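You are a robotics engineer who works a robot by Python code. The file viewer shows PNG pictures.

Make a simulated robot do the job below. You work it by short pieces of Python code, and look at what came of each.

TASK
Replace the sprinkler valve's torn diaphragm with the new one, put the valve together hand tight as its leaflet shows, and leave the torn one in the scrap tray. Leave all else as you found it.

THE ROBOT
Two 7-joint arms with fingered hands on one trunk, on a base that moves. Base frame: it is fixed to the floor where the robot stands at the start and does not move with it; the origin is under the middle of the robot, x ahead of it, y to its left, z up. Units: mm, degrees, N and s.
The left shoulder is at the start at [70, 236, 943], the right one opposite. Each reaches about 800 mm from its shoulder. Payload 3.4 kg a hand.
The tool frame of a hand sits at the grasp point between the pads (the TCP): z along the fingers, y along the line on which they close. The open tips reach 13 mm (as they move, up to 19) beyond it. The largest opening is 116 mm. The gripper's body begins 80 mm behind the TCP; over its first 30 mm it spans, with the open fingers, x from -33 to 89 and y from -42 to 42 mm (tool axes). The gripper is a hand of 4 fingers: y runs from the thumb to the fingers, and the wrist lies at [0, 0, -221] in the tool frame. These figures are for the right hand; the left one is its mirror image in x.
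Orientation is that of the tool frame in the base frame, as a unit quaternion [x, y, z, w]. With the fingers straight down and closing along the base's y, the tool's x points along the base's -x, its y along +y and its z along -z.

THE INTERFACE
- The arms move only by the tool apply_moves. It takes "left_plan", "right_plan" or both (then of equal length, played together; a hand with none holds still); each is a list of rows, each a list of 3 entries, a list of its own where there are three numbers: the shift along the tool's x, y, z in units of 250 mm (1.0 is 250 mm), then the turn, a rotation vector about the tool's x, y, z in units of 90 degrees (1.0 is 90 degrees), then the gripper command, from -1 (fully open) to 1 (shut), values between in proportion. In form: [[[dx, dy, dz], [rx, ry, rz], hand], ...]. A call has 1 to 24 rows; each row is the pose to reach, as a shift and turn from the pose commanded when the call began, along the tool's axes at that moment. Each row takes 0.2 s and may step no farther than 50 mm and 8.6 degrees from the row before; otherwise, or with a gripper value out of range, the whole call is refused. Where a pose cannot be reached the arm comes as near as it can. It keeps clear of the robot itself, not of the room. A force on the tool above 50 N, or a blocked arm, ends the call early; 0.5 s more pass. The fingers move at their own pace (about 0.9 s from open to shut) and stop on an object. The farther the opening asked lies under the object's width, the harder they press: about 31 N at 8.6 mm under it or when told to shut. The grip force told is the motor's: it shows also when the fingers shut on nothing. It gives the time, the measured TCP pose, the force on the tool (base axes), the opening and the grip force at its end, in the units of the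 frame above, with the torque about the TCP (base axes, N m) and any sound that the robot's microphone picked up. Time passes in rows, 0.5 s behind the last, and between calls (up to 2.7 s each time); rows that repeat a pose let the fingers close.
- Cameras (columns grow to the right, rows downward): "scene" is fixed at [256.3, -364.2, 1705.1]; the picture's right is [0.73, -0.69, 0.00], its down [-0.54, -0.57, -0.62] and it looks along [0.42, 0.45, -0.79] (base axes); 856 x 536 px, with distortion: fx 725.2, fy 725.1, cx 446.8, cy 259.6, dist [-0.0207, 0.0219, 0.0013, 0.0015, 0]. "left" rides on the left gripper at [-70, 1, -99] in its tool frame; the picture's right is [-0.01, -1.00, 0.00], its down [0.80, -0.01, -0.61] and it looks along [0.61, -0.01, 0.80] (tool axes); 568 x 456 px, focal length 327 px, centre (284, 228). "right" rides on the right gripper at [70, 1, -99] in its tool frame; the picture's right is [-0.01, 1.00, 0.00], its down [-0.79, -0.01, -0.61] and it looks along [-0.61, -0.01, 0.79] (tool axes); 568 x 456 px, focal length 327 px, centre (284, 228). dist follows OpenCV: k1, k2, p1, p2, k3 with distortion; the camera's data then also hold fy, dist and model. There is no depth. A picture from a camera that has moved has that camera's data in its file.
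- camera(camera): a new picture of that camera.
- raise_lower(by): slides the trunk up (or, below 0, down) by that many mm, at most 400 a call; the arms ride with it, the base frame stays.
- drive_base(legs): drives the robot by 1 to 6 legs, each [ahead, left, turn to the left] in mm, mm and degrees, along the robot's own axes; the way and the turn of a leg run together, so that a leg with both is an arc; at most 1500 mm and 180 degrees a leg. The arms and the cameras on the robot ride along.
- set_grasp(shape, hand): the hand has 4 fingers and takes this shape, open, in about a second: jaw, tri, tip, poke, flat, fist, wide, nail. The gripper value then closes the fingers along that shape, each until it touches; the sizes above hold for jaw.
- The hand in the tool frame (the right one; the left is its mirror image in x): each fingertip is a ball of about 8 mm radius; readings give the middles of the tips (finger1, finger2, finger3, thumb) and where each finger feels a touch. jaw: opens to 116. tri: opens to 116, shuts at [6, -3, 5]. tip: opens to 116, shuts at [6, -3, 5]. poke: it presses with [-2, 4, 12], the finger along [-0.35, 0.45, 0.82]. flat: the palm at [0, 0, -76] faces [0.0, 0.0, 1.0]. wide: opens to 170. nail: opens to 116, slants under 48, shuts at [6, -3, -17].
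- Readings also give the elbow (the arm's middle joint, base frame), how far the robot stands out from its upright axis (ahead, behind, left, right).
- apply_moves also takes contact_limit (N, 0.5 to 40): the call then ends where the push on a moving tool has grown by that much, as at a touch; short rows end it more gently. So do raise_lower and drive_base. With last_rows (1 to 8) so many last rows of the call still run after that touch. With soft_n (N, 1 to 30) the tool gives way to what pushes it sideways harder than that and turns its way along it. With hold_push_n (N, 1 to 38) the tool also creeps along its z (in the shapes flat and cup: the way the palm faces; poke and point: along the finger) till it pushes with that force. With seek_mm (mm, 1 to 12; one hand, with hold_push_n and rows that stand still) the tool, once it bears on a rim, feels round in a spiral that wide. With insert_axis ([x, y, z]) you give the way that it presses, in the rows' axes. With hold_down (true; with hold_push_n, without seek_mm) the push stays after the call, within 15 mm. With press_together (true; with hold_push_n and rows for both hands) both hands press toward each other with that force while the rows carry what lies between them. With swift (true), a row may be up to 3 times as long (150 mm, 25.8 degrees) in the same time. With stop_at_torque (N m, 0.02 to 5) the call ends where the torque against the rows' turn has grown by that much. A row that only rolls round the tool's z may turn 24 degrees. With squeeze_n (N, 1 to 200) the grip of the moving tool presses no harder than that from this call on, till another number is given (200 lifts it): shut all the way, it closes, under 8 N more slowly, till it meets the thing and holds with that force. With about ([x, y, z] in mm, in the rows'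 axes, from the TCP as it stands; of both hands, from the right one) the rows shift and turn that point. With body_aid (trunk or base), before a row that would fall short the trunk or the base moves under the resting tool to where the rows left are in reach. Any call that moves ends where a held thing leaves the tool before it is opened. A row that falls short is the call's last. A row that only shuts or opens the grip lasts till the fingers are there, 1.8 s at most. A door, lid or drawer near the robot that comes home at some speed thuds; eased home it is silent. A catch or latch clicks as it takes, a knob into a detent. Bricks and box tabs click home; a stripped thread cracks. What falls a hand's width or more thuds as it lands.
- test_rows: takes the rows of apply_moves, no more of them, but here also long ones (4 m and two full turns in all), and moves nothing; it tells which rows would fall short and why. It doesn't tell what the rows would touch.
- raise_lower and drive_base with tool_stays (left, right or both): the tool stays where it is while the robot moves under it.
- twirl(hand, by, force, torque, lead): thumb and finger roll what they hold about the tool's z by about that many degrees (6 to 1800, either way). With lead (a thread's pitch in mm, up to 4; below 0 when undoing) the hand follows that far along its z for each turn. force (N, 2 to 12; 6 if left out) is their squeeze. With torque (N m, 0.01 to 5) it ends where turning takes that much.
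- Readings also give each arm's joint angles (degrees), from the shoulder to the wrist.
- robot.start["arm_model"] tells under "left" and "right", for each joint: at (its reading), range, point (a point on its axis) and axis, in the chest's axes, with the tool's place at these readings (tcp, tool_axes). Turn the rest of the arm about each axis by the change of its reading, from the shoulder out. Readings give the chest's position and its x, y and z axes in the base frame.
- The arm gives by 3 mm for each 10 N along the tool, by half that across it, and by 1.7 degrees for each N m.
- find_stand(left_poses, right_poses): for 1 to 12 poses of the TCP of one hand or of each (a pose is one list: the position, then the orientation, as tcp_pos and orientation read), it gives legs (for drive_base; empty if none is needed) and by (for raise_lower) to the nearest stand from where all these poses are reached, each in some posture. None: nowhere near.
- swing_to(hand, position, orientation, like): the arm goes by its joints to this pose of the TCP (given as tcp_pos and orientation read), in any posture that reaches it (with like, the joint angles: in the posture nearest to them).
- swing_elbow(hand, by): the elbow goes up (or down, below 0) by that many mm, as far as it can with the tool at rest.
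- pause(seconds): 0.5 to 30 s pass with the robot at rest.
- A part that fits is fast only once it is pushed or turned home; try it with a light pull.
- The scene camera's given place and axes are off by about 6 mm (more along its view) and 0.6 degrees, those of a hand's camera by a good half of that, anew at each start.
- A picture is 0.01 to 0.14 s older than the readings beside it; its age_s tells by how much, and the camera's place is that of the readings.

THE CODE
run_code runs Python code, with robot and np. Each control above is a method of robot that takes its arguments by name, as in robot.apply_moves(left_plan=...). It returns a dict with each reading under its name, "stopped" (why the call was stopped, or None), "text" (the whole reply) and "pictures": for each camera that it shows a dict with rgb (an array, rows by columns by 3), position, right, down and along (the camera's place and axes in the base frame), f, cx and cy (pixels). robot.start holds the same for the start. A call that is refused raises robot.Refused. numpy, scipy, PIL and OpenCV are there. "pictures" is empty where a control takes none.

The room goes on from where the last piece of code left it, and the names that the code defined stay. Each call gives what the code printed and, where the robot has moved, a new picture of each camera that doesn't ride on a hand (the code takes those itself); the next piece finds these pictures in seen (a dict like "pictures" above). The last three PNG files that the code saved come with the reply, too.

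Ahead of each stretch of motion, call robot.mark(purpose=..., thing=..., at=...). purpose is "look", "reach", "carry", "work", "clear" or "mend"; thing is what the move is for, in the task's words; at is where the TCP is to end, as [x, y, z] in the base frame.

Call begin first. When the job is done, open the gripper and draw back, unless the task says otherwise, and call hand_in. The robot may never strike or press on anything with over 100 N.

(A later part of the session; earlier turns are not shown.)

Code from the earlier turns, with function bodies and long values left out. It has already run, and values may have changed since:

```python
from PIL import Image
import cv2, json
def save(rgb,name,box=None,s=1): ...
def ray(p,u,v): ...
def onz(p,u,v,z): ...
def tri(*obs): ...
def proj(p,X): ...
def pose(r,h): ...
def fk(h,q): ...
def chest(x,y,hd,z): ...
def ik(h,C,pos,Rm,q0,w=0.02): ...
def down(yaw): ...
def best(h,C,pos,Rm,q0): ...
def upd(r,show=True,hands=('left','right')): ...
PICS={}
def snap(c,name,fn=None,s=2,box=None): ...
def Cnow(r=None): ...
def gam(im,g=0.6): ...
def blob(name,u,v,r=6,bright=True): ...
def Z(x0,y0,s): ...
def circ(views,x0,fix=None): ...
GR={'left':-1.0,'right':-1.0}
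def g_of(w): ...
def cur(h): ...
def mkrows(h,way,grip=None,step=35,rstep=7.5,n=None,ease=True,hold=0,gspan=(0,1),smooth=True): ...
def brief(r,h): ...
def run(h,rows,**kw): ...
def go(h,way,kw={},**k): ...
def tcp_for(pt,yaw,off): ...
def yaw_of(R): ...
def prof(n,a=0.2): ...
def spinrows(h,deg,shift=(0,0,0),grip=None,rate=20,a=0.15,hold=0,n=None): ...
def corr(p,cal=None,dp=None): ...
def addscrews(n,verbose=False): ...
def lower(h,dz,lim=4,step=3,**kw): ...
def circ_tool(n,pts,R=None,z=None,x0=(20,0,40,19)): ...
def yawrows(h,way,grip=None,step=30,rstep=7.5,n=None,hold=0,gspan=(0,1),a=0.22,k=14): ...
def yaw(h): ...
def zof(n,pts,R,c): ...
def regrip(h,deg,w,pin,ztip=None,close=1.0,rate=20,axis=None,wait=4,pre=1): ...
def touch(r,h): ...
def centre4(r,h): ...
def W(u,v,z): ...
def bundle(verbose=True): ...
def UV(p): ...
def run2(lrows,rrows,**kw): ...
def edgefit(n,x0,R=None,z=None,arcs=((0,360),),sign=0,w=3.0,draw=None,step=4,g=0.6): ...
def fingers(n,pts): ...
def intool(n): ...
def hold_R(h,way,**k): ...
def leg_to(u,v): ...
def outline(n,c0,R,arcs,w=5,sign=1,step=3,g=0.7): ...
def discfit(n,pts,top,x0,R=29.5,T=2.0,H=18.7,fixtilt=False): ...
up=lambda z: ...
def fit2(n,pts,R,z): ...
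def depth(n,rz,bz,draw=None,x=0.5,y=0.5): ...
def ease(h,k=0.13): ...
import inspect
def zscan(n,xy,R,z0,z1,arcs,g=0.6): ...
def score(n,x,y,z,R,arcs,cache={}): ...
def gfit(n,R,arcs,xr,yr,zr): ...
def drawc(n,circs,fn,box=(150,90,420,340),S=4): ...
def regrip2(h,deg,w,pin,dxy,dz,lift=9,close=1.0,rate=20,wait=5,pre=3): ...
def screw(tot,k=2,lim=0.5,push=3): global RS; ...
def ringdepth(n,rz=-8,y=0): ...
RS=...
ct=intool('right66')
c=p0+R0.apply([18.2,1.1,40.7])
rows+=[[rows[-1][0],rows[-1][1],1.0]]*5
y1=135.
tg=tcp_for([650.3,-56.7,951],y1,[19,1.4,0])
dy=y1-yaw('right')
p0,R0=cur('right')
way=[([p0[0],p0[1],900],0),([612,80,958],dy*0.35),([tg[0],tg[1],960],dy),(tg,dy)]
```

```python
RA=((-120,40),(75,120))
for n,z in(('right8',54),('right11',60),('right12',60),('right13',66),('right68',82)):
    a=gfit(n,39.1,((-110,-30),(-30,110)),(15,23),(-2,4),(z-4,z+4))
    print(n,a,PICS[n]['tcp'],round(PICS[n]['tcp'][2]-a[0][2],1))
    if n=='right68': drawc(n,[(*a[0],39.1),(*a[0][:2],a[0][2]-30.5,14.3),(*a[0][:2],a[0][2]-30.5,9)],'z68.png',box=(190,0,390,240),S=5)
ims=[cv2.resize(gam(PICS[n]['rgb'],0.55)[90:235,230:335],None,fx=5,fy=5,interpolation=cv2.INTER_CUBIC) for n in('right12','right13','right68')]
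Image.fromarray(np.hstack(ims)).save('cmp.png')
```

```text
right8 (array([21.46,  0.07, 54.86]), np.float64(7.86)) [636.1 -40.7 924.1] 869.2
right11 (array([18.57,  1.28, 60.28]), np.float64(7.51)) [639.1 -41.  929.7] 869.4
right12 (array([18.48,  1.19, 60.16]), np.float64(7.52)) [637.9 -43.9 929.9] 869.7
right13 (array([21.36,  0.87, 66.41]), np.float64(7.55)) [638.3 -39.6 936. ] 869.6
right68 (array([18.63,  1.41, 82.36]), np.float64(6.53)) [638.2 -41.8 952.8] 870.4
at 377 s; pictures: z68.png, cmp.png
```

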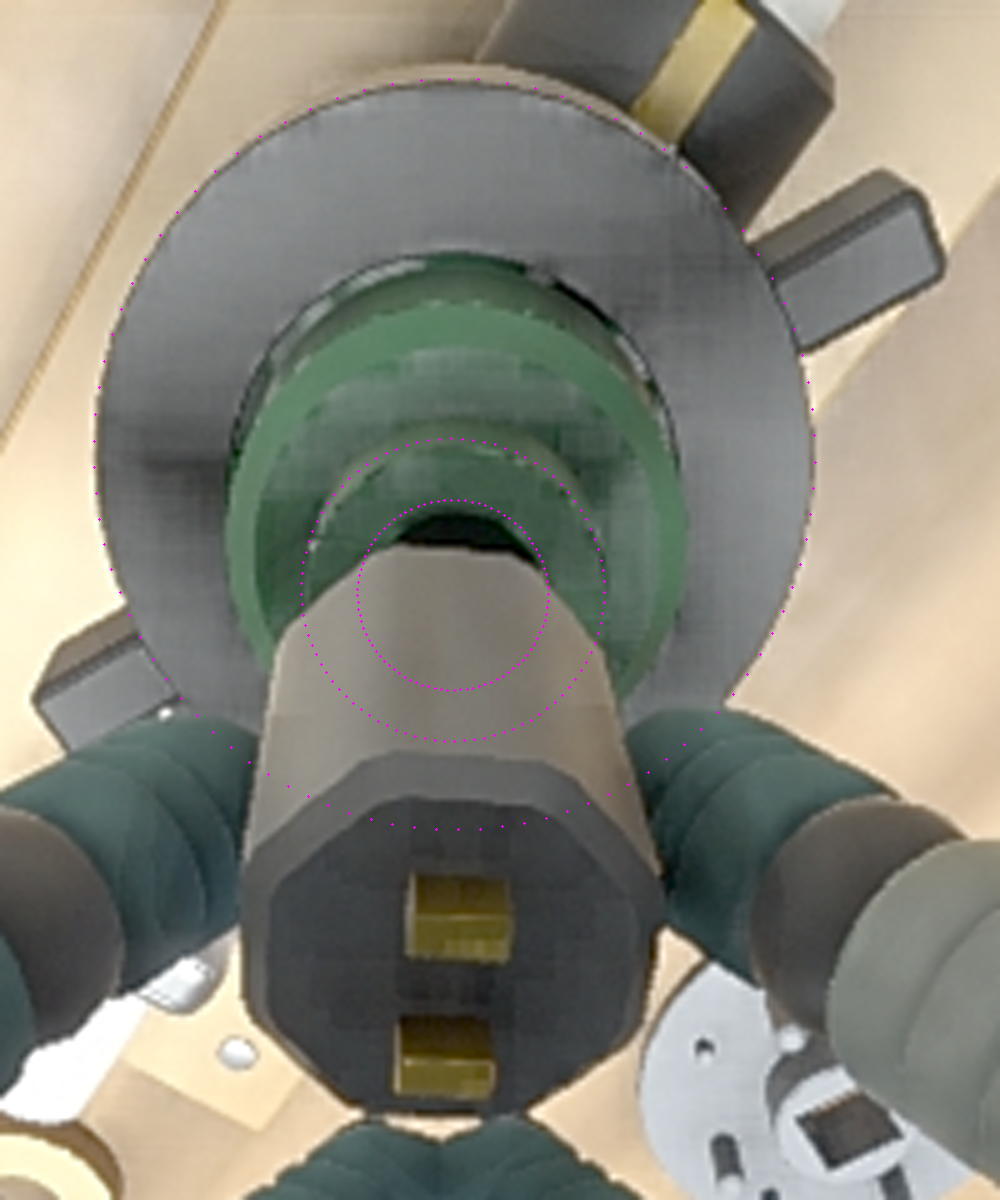

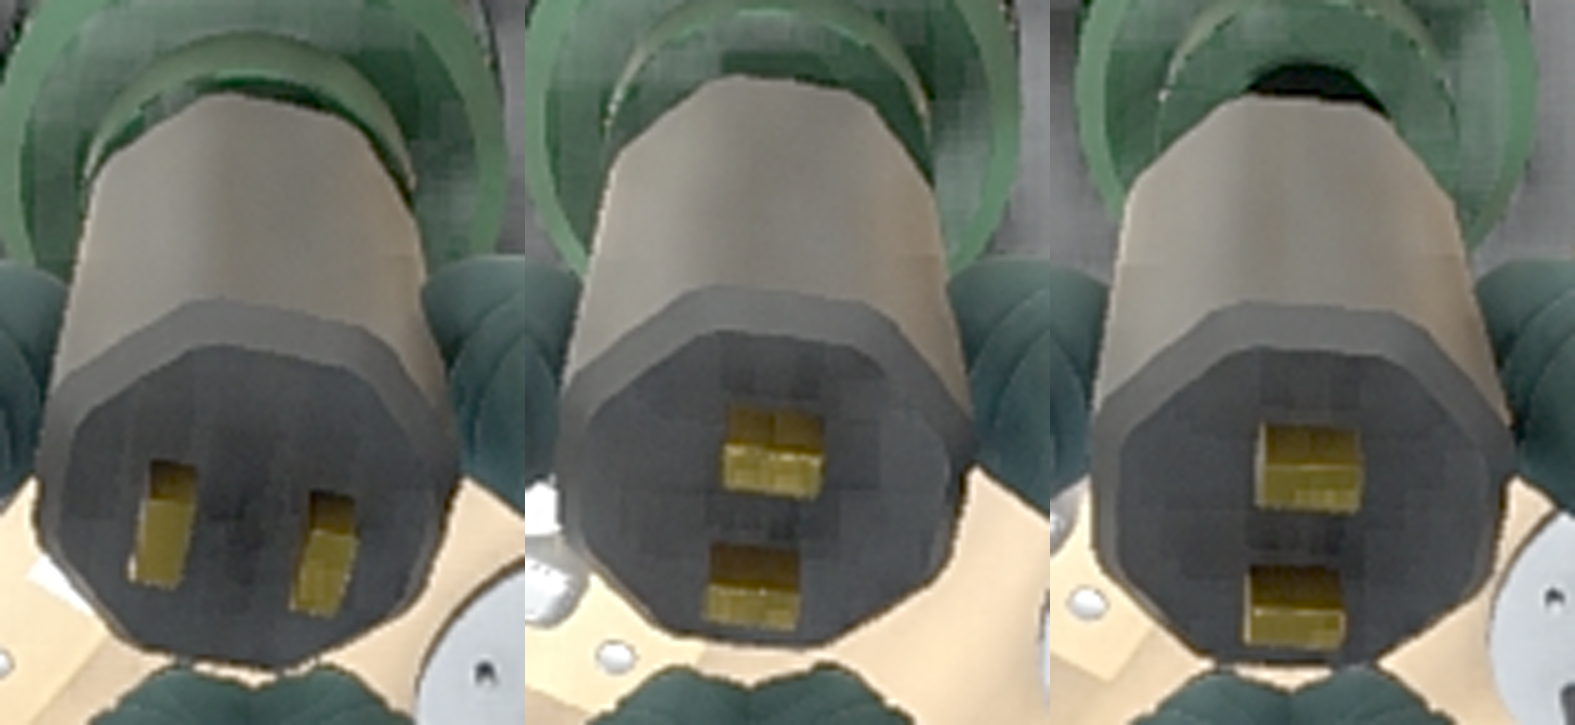

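```python
r=lower('right',-25,lim=3,step=2.5)
snap('right','right69','r69.png',2)
a=gfit('right69',39.1,((-110,-30),(-30,110)),(15,23),(-2,4),(56,72));print(a)
```

```text
t=379.7 right p=[636.9 -44.3 933.8] yaw=134.8 tilt=[-0.21  0.09] F=[-0.7, -0.2, -0.3] T=[0.0, 0.02, 0.0] gap=16.0 grip=31.1 stopped=stopped in row 10 (right hand): the force on the tool changed by as much as was asked; the commanded pose now lies on the row's line, as far along as the tool got
   tips [[18.7, 19.8, 4.1], [-18.8, 4.5, 3.8], [-19.2, -3.7, 3.3], [18.8, -16.6, 3.2]] q [78.7, 38.3, -82.1, 106.2, 81.8, -93.2, -148.6]
   > right_touch: [[17.5, 14.6, 4.1], -, -, [18.7, -13.0, 3.2]]
   > right joints allow a turn about the tool's z of: [330.0, -20.0]
   > stopped in row 10 (right hand): the force on the tool changed by as much as was asked; the commanded pose now lies on the row's line, as far along as the tool got
(array([18.53,  1.12, 62.78]), np.float64(6.88))
at 380 s; pictures: scene, r69.png
```

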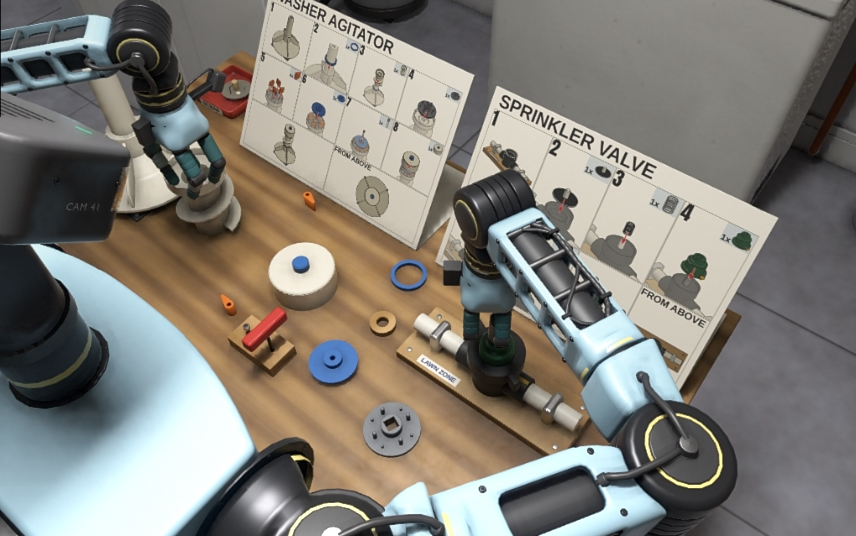

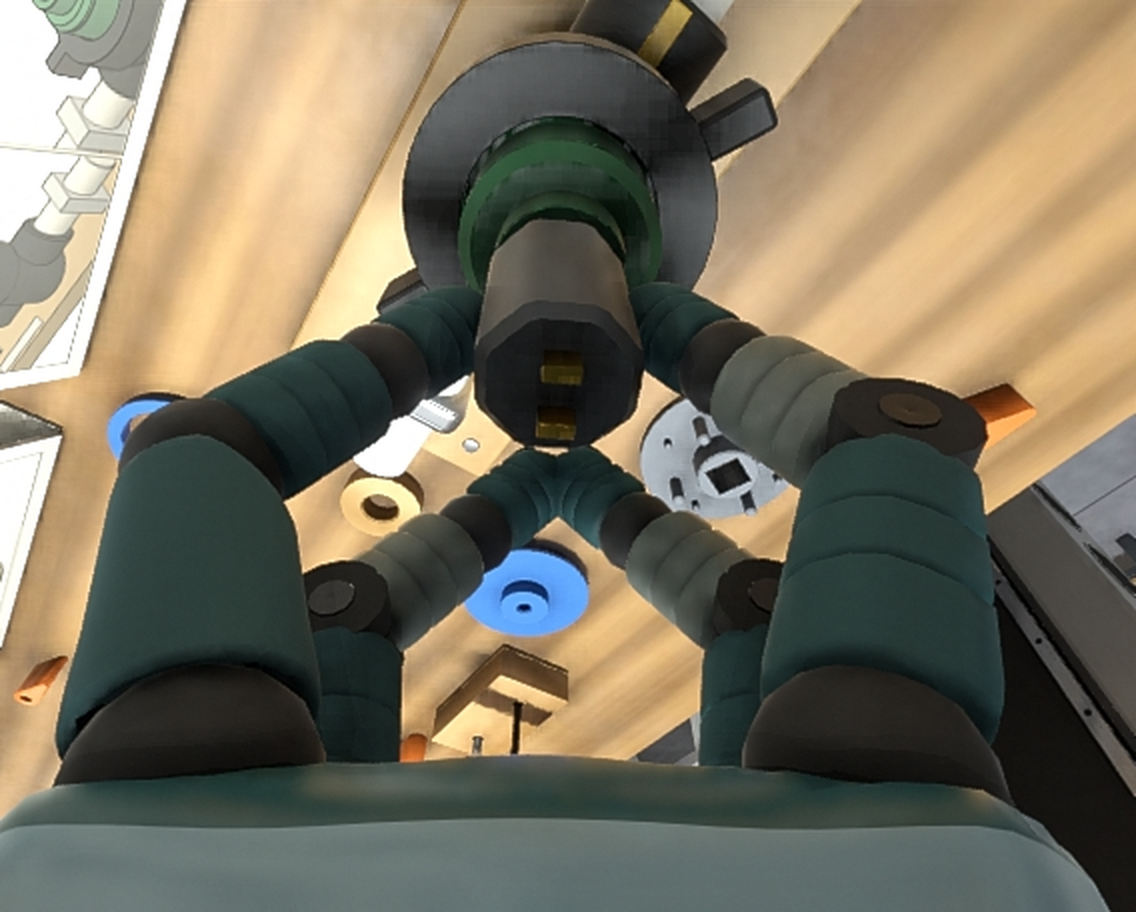

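```python
robot.mark(purpose='work',thing='solenoid',at=[631.5,-60.,931.])
AB=[18.6,1.2,4.];RSring=RS;RS=0
def ringz(n,z=60):
    a=gfit(n,39.1,((-110,-30),(-30,110)),(15,23),(-2,4),(z-5,z+5));print(n,a);return a[0]
r,ok=screw(150,k=1,lim=0.2)
snap('right','right70');ringz('right70',62)
if ok:
    r,ok=screw(150,k=1,lim=0.2)
snap('right','right71','r71.png',2);ringz('right71',61)
```

```text
t=384.6 right p=[669.4 -62.3 928.8] yaw=-14.8 tilt=[0.01 0.11] F=[-2.4, 1.0, 1.8] T=[0.08, 0.02, 0.0] gap=16.0 grip=30.5 stopped=None
   tips [[18.7, 19.8, 4.1], [-18.8, 4.5, 3.8], [-19.2, -3.7, 3.3], [18.8, -16.6, 3.2]] q [69.7, 38.1, -70.8, 100.9, 75.5, -98.7, -6.8]
   > right_touch: [[18.1, 15.0, 4.5], -, -, [18.7, -12.4, 2.7]]
   > right joints allow a turn about the tool's z of: [180.0, -160.0]
RS 149.6405376092785 [528.9, -331.6, 1113.4]
right70 (array([17.62,  0.58, 59.86]), np.float64(6.13))
t=389.3 right p=[631.6 -61.3 928.1] yaw=-165.2 tilt=[0.23 0.03] F=[-1.4, -4.4, 4.2] T=[0.0, -0.05, -0.07] gap=15.8 grip=31.1 stopped=None
   tips [[18.7, 19.8, 4.1], [-18.8, 4.5, 3.8], [-19.2, -3.7, 3.3], [18.0, -18.1, 4.3]] q [55.3, 35.3, -56.2, 109.5, 66.3, -109.1, 146.2]
   > right_touch: [[17.8, 13.8, 3.3], -, -, [19.2, -13.4, 3.7]]
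   > right joints allow a turn about the tool's z of: [30.0, -320.0]
RS 300.00384539901637 [512.8, -327.2, 1062.0]
right71 (array([17.98,  0.82, 59.52]), np.float64(5.99))
at 389 s; pictures: scene, r71.png
```

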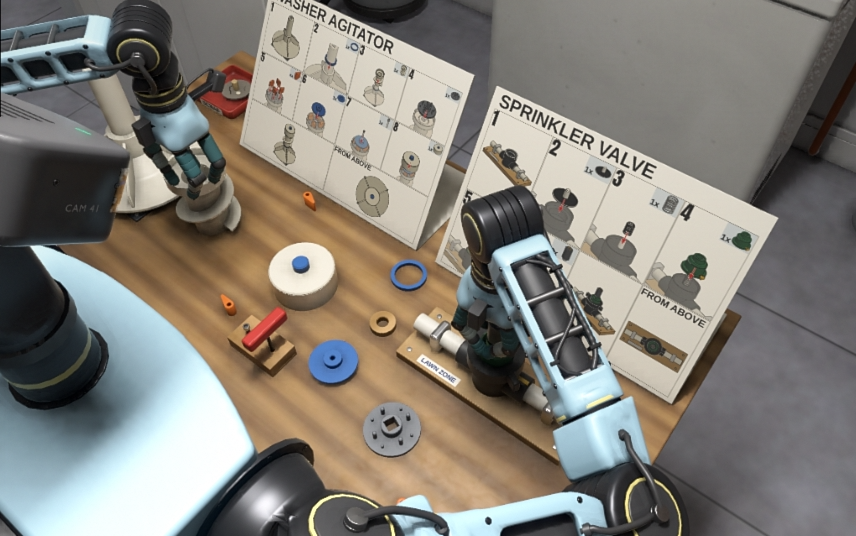

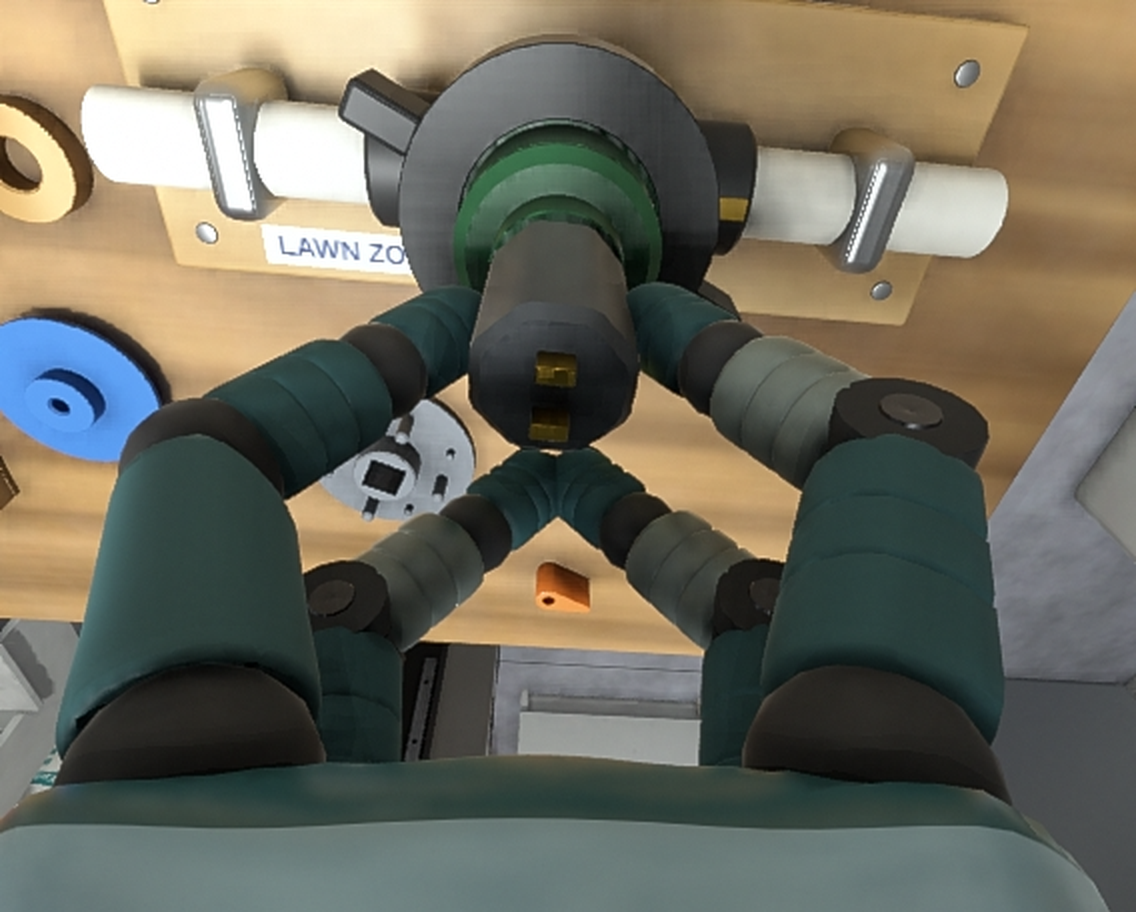

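```python
def solregrip(deg,c,dz=0.):
    p0,R0=cur('right');pin=[19.,0.3,4.]
    sh=R0.apply([c[0]-pin[0]+0.3,c[1]-pin[1]-0.3,0])
    return regrip2('right',deg,48,pin,sh[:2],dz,lift=dz,pre=2,wait=5)
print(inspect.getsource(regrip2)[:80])
r=solregrip(-273,[17.98,0.82],dz=1.0)
snap('right','right72','r72.png',2);c=ringz('right72',60)
```

```text
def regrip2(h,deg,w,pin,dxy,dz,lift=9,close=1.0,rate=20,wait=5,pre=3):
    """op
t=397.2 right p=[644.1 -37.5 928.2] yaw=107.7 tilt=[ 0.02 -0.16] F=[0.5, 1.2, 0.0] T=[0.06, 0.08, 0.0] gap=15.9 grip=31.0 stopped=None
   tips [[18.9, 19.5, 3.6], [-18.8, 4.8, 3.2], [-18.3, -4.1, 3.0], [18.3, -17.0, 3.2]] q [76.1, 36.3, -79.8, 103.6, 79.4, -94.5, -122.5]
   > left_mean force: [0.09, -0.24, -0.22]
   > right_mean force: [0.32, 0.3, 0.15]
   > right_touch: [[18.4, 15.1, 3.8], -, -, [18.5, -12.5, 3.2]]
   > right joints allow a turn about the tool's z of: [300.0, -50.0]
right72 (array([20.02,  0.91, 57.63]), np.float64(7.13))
at 397 s; pictures: scene, r72.png
```

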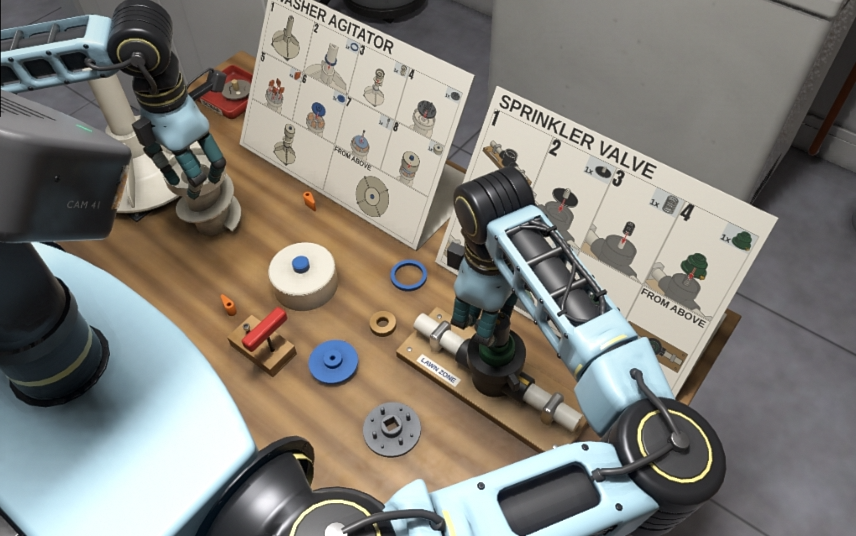

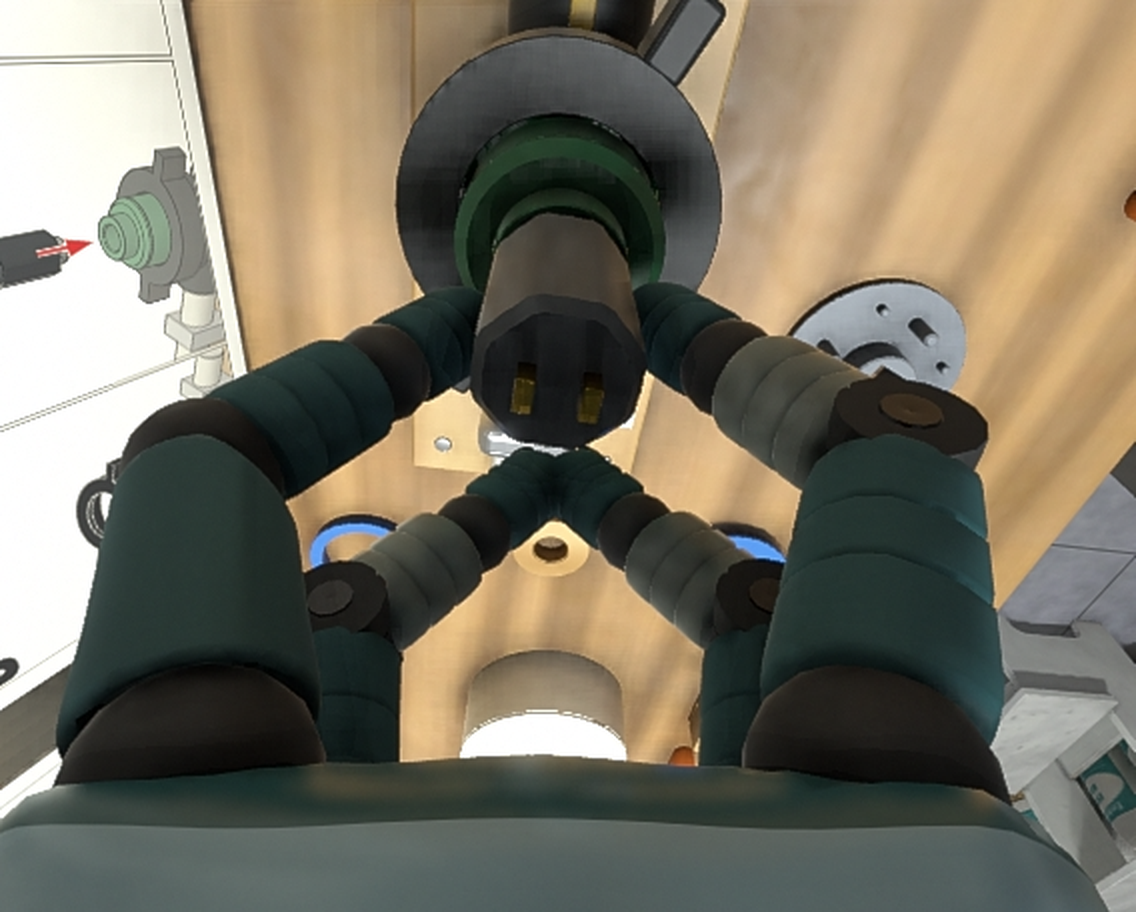

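```python
AB=[19.6,1.1,4.]
r,ok=screw(284,lim=0.2)
snap('right','right73','r73.png',1);c=ringz('right73',56)
if ok:
    r=solregrip(-308,c,dz=1.0)
    snap('right','right74','r74.png',1);c=ringz('right74',56)
```

```text
t=401.7 right p=[665.3 -68.9 925.9] yaw=-34.0 tilt=[-0.19  0.18] F=[2.6, -3.6, 2.2] T=[0.06, -0.01, 0.08] gap=16.3 grip=31.9 stopped=None
   tips [[19.0, 17.9, 3.9], [-18.8, 4.8, 3.2], [-18.3, -4.1, 3.0], [19.0, -17.4, 3.0]] q [66.4, 38.5, -67.5, 102.0, 73.3, -100.4, 11.5]
   > right_touch: [[18.3, 14.4, 4.2], -, -, [18.2, -13.3, 3.0]]
   > right joints allow a turn about the tool's z of: [160.0, -180.0]
RS 441.63208150340733 [523.8, -337.0, 1101.5]
t=406.1 right p=[629.1 -56.7 925.7] yaw=-175.9 tilt=[ 0.24 -0.22] F=[-0.9, -1.5, 2.7] T=[-0.01, -0.05, -0.03] gap=16.3 grip=30.5 stopped=None
   tips [[19.0, 17.9, 3.9], [-18.8, 4.8, 3.2], [-18.3, -4.1, 3.0], [17.6, -17.1, 3.3]] q [51.6, 32.7, -52.7, 109.6, 62.5, -111.8, 155.9]
   > right_touch: [[18.7, 14.7, 4.4], -, -, [18.5, -12.5, 3.5]]
   > right joints allow a turn about the tool's z of: [10.0, -330.0]
RS 583.5353403794131 [505.7, -319.3, 1048.8]
right73 (array([19.15,  1.32, 56.37]), np.float64(5.86))
t=413.1 right p=[638.1 -41.4 924.9] yaw=131.7 tilt=[-0.05 -0.1 ] F=[-0.4, 2.1, -0.4] T=[-0.02, 0.06, 0.01] gap=14.5 grip=31.1 stopped=None
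   tips [[18.7, 19.7, 4.2], [-18.8, 4.8, 3.2], [-18.3, -4.1, 3.0], [18.7, -16.5, 3.9]] q [77.2, 37.7, -81.5, 105.8, 80.2, -93.4, -145.4]
   > left_mean force: [0.05, 0.05, -0.2]
   > right_mean force: [0.65, 0.45, 0.33]
   > right_touch: [[19.1, 15.8, 3.9], -, -, [18.2, -12.0, 3.6]]
   > right joints allow a turn about the tool's z of: [320.0, -20.0]
right74 (array([19.53,  1.19, 55.85]), np.float64(7.04))
at 413 s; pictures: scene, r73.png, r74.png
```

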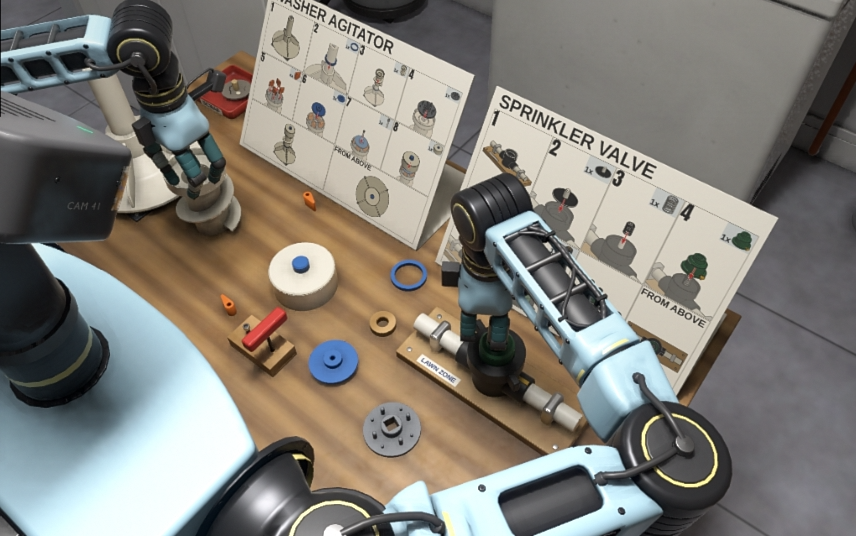

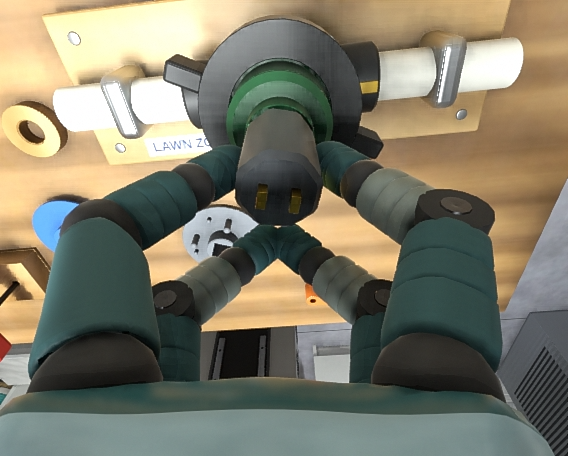

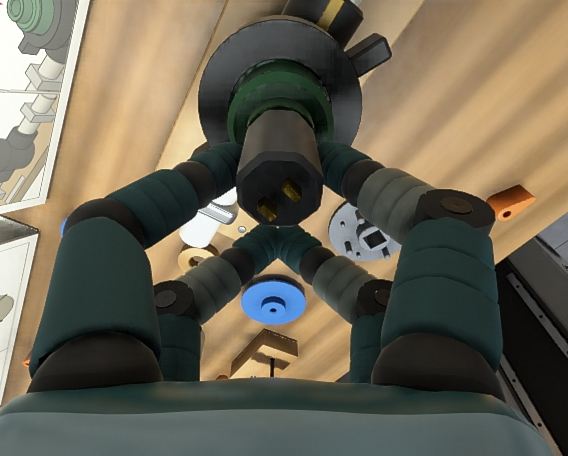

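```python
AB=[19.3,1.4,4.]
r,ok=screw(300,lim=0.2)
snap('right','right75','r75.png',1);c=ringz('right75',54)
if ok:
    r=solregrip(-270,c,dz=2.5)
    snap('right','right76','r76.png',2);c=ringz('right76',55)
```

```text
t=417.9 right p=[668.9 -65.  924.3] yaw=-17.7 tilt=[0.02 0.11] F=[3.2, -0.1, 3.0] T=[0.07, 0.02, 0.03] gap=14.9 grip=30.9 stopped=None
   tips [[18.7, 19.7, 4.2], [-18.8, 4.8, 3.2], [-18.3, -4.1, 3.0], [18.1, -17.4, 4.9]] q [67.7, 38.0, -69.1, 101.1, 73.8, -99.4, -4.4]
   > right_touch: [[20.2, 16.0, 3.6], -, -, [19.2, -11.5, 5.0]]
   > right joints allow a turn about the tool's z of: [180.0, -170.0]
RS 732.991923323887 [526.1, -332.8, 1100.4]
t=422.7 right p=[631.2 -59.6 923.7] yaw=-168.2 tilt=[ 0.37 -0.19] F=[-3.9, -0.6, 2.3] T=[-0.03, -0.01, 0.01] gap=14.8 grip=31.2 stopped=None
   tips [[18.7, 19.7, 4.2], [-18.8, 4.8, 3.2], [-18.3, -4.1, 3.0], [18.3, -16.3, 4.1]] q [52.2, 33.7, -53.6, 109.7, 63.3, -110.9, 148.3]
   > right_touch: [[19.1, 14.2, 4.1], -, -, [18.1, -11.6, 4.8]]
   > right joints allow a turn about the tool's z of: [20.0, -320.0]
RS 883.453637779874 [504.5, -320.1, 1050.7]
right75 (array([19.49,  1.52, 54.14]), np.float64(6.11))
t=430.3 right p=[646.2 -37.4 923.2] yaw=102.1 tilt=[-0.07 -0.09] F=[0.1, 1.5, 0.1] T=[0.05, 0.08, 0.0] gap=15.1 grip=13.7 stopped=None
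   tips [[18.7, 19.9, 4.2], [-18.9, 4.6, 4.3], [-18.5, -5.3, 4.2], [18.8, -17.9, 3.0]] q [75.6, 36.2, -79.6, 103.2, 79.0, -94.3, -117.4]
   > left_mean force: [-0.23, -0.13, 0.03]
   > right_mean force: [-0.07, 0.54, -0.07]
   > right_touch: [[19.2, 15.2, 5.7], -, -, [20.1, -12.9, 4.1]]
   > right joints allow a turn about the tool's z of: [290.0, -50.0]
right76 (array([19.48,  0.6 , 54.33]), np.float64(7.4))
at 430 s; pictures: scene, r75.png, r76.png
```

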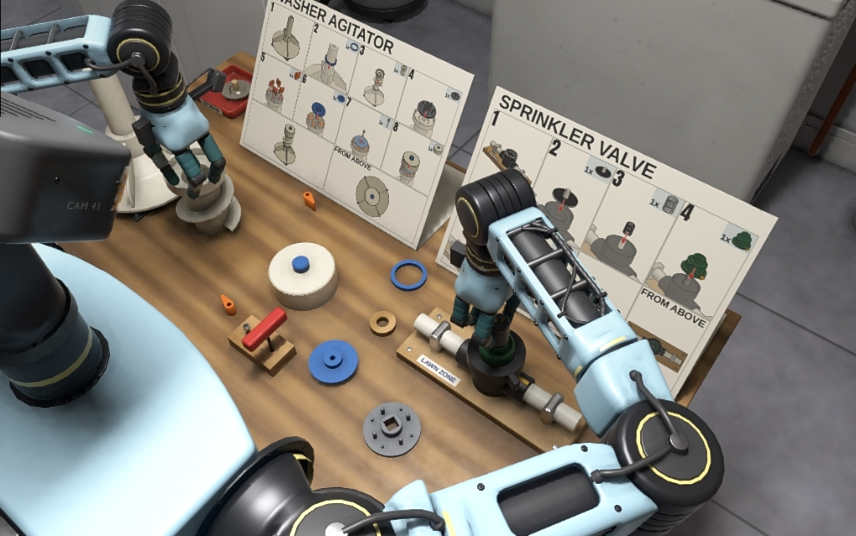

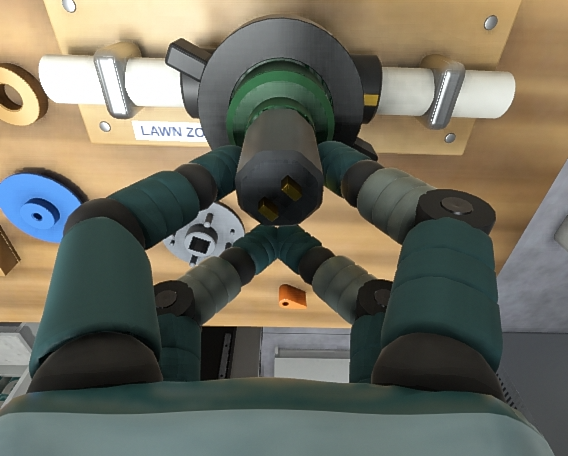

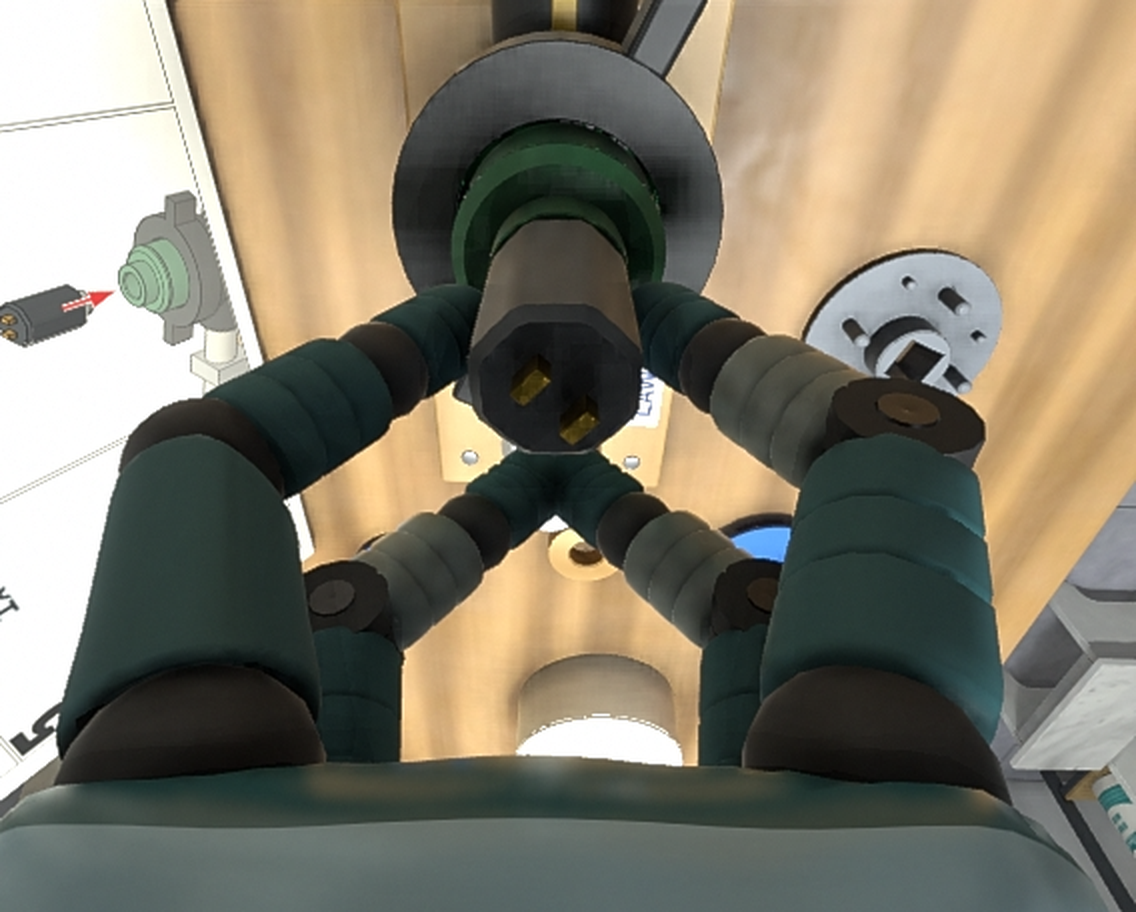

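```python
AB=[19.4,0.9,4.]
r,ok=screw(165,k=1,lim=0.2)
if ok:
    y0=yaw('right')
    r=run('right',spinrows('right',95,shift=ease('right'),n=24,a=0.04),about=AB,hold_push_n=3,stop_at_torque=0.25)
    RS+=(y0-yaw('right')+20)%360-20;print(RS)
snap('right','right77','r77.png',2);c=ringz('right77',53)
```

```text
t=435.3 right p=[658.3 -76.3 922.2] yaw=-63.2 tilt=[0.02 0.26] F=[-0.9, -2.3, 4.1] T=[0.09, -0.03, 0.02] gap=15.0 grip=30.9 stopped=None
   tips [[18.4, 18.4, 4.0], [-18.9, 4.6, 4.3], [-18.5, -5.3, 4.2], [19.0, -16.7, 2.5]] q [63.0, 39.7, -64.5, 104.6, 71.7, -101.6, 40.7]
   > right_touch: [[18.7, 14.7, 3.6], -, -, [19.4, -12.8, 3.2]]
   > right joints allow a turn about the tool's z of: [130.0, -210.0]
RS 1048.7289010020193 [520.1, -342.1, 1091.1]
t=440.7 right p=[633.8 -66.9 922.1] yaw=-143.6 tilt=[ 0.29 -0.15] F=[0.8, -0.9, 2.0] T=[0.04, -0.07, 0.19] gap=15.5 grip=31.1 stopped=stopped in row 21 (right hand): the torque grew by the amount asked; the commanded pose is now the measured one
   tips [[18.4, 18.4, 4.0], [-18.9, 4.6, 4.3], [-18.5, -5.3, 4.2], [16.3, -16.5, 3.1]] q [54.3, 36.6, -56.0, 110.0, 65.7, -108.3, 123.7]
   > right_touch: [[19.0, 15.0, 4.0], -, -, [17.6, -12.3, 3.3]]
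   > right joints allow a turn about the tool's z of: [50.0, -300.0]
   > stopped in row 21 (right hand): the torque grew by the amount asked; the commanded pose is now the measured one
1129.1814924274304
right77 (array([19.02,  1.27, 52.21]), np.float64(6.46))
at 441 s; pictures: scene, r77.png
```

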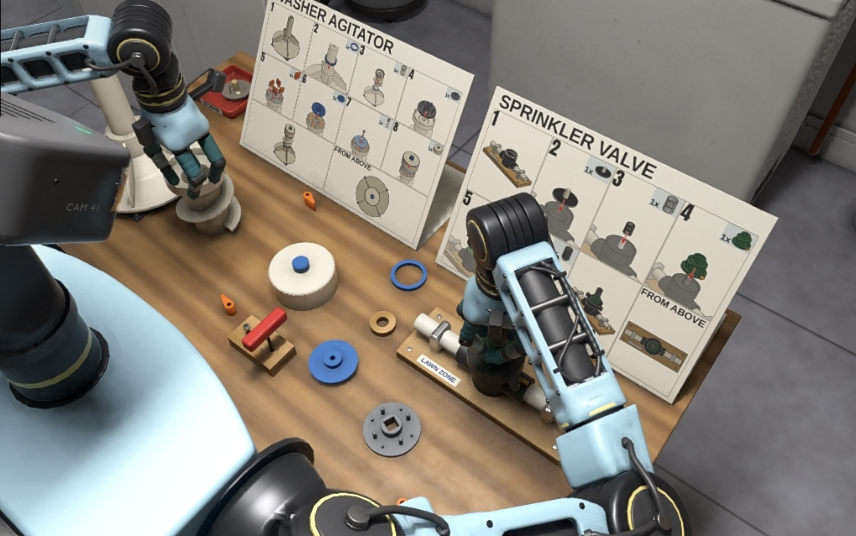

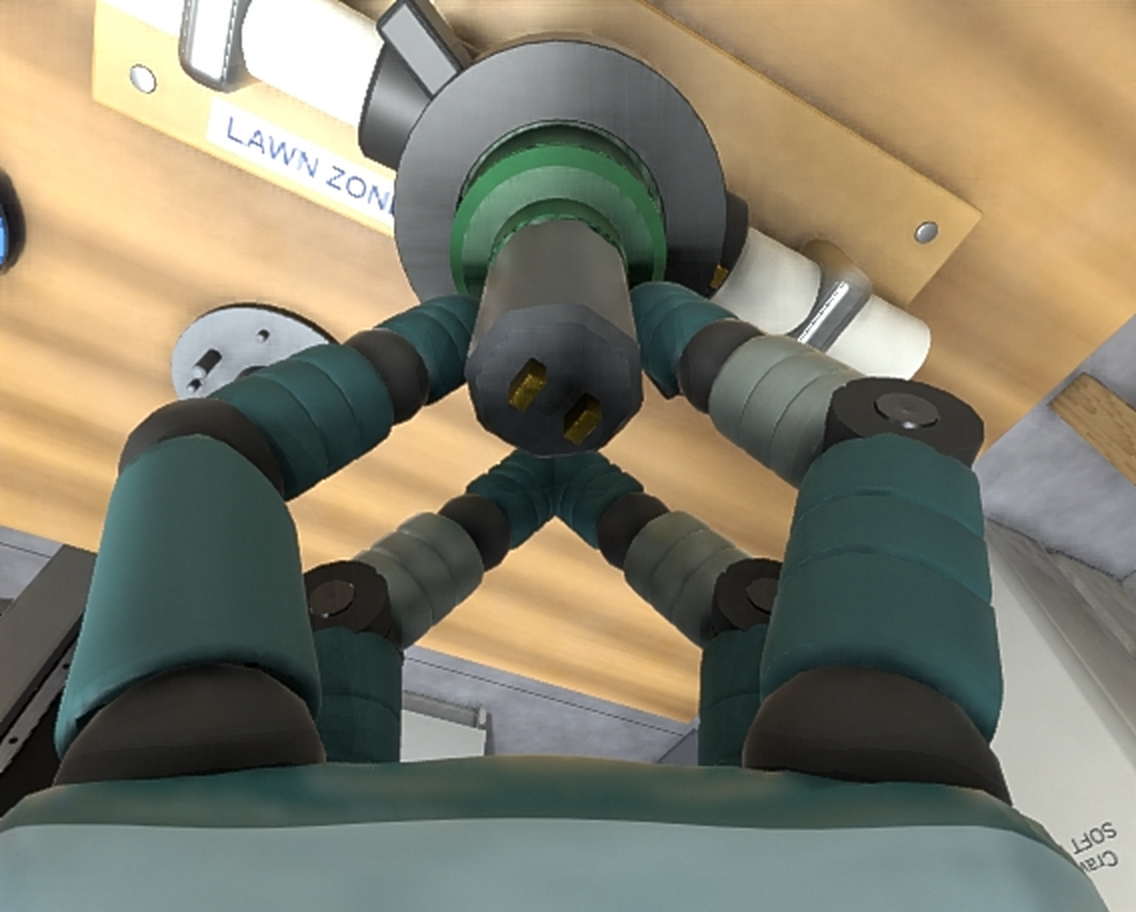

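```python
ims=[cv2.resize(gam(PICS[n]['rgb'],0.55)[85:235,225:335],None,fx=6,fy=6,interpolation=cv2.INTER_CUBIC) for n in('right5','right77')]
Image.fromarray(np.hstack(ims)).save('cmp.png')
ringz('right5',54);ringz('right6',54)
ct=intool('right77');a=onz(ct,527/2,389/2,-21);b=onz(ct,582/2,423/2,-21);print(a,b,np.degrees(np.arctan2((b-a)[1],(b-a)[0])),(yaw('right')-99.46)%180)
```

```text
right5 (array([19.3 ,  0.42, 54.22]), np.float64(5.95))
right6 (array([20.12,  0.22, 53.89]), np.float64(6.18))
[ 21.74  -3.02 -21.  ] [ 15.73   4.97 -21.  ] 126.90925071473674 116.90216878146884
at 441 s; pictures: cmp.png
```

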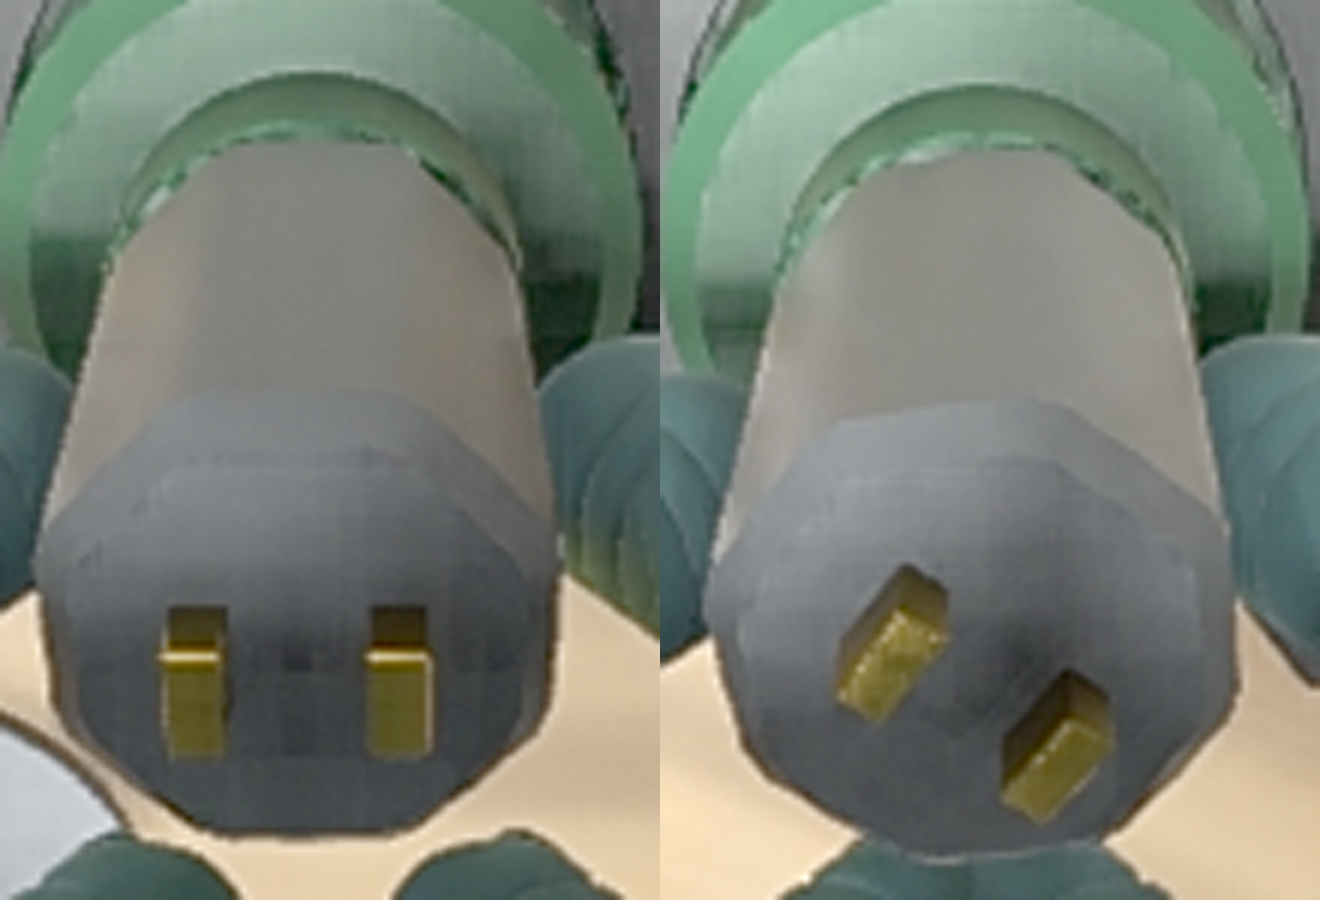

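```python
robot.mark(purpose='clear',thing='sprinkler valve',at=[530.,-230.,1020.])
p0,R0=cur('right');dy=30-yaw('right')
way=[([p0[0],p0[1],1010],0),([530,-230,1020],dy)]
rows=yawrows('right',way,step=25,rstep=15,n=21,k=10)
for i,row in enumerate(rows): row[2]=g_of(min(116,56+max(0,i-3)*10))
rows=[[[0,0,0],[0,0,0],g_of(56)]]*3+rows
lrows=[[[0,0,0],[0,0,0],float(max(-1,GR['left']-0.15*(i+1)))] for i in range(len(rows))]
P=np.array([p0+R0.apply(np.array(x[0])*250) for x in rows]);print(np.c_[np.round(P),[round(x[1][2]*90) for x in rows]].tolist())
t=robot.test_rows(right_plan=rows)['text'];print(t[:200])
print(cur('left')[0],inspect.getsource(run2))
```

```text
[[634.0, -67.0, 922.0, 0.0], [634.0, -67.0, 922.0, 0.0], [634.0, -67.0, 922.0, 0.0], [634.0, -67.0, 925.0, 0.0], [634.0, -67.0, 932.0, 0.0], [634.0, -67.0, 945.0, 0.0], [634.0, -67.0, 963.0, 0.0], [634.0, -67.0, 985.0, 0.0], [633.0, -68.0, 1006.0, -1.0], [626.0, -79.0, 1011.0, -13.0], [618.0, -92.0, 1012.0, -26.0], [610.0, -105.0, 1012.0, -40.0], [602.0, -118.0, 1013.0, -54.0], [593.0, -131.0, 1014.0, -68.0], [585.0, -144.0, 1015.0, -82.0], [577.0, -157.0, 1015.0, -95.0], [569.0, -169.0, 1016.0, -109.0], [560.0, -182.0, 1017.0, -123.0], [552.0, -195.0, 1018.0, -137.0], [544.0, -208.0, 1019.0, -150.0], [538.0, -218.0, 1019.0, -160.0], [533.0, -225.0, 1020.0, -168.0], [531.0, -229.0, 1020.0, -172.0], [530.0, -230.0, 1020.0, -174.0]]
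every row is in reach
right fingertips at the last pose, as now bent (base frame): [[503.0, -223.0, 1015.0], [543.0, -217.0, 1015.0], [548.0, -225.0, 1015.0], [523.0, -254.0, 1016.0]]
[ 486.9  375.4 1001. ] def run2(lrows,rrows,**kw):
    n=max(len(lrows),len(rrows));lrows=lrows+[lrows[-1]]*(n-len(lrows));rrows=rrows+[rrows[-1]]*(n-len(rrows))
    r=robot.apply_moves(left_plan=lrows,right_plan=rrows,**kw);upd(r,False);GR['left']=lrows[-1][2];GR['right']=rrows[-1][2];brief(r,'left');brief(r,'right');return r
at 441 s; pictures: scene
```

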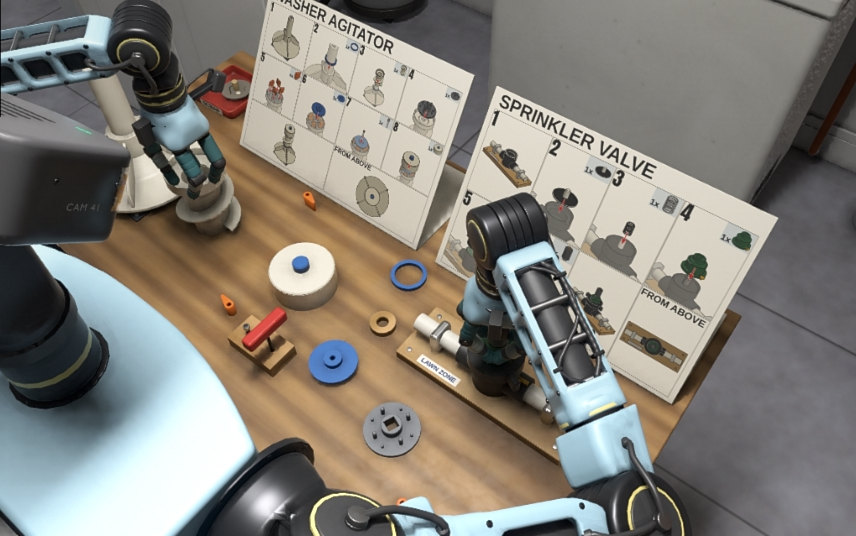

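```python
r=run2(lrows,rows,swift=True)
snap('right','right78','r78.png',2)
snap('scene','scene78','s78.png',2)
save(robot.start['pictures']['scene']['rgb'],'s0.png',None,2)
```

```text
t=447.8 left p=[ 487.3  375.7 1000.6] yaw=9.4 tilt=[-0.22 -0.13] F=[-0.2, 0.8, 0.6] T=[0.01, 0.0, -0.04] gap=115.9 grip=0.0 stopped=None
   tips [[-18.7, 66.2, 5.3], [18.5, 65.8, 5.3], [18.7, -66.0, 5.0], [-19.5, -65.8, 5.2]] q [106.0, 85.1, -98.9, 127.6, -84.5, 94.9, -47.3]
   > left joints allow a turn about the tool's z of: [120.0, -220.0]
   > right joints allow a turn about the tool's z of: [220.0, -110.0]
t=447.8 right p=[ 529.2 -230.3 1020. ] yaw=29.9 tilt=[-0.06  0.22] F=[0.1, -0.4, -0.4] T=[-0.03, -0.03, 0.01] gap=115.6 grip=0.0 stopped=None
   tips [[18.9, 65.9, 5.3], [-18.5, 65.8, 4.6], [-19.7, -66.7, 3.8], [19.3, -66.4, 5.4]] q [71.5, 88.0, -57.8, 141.4, 100.4, -98.8, -56.5]
   > left joints allow a turn about the tool's z of: [120.0, -220.0]
   > right joints allow a turn about the tool's z of: [220.0, -110.0]
at 448 s; pictures: scene, r78.png, s78.png, s0.png
```

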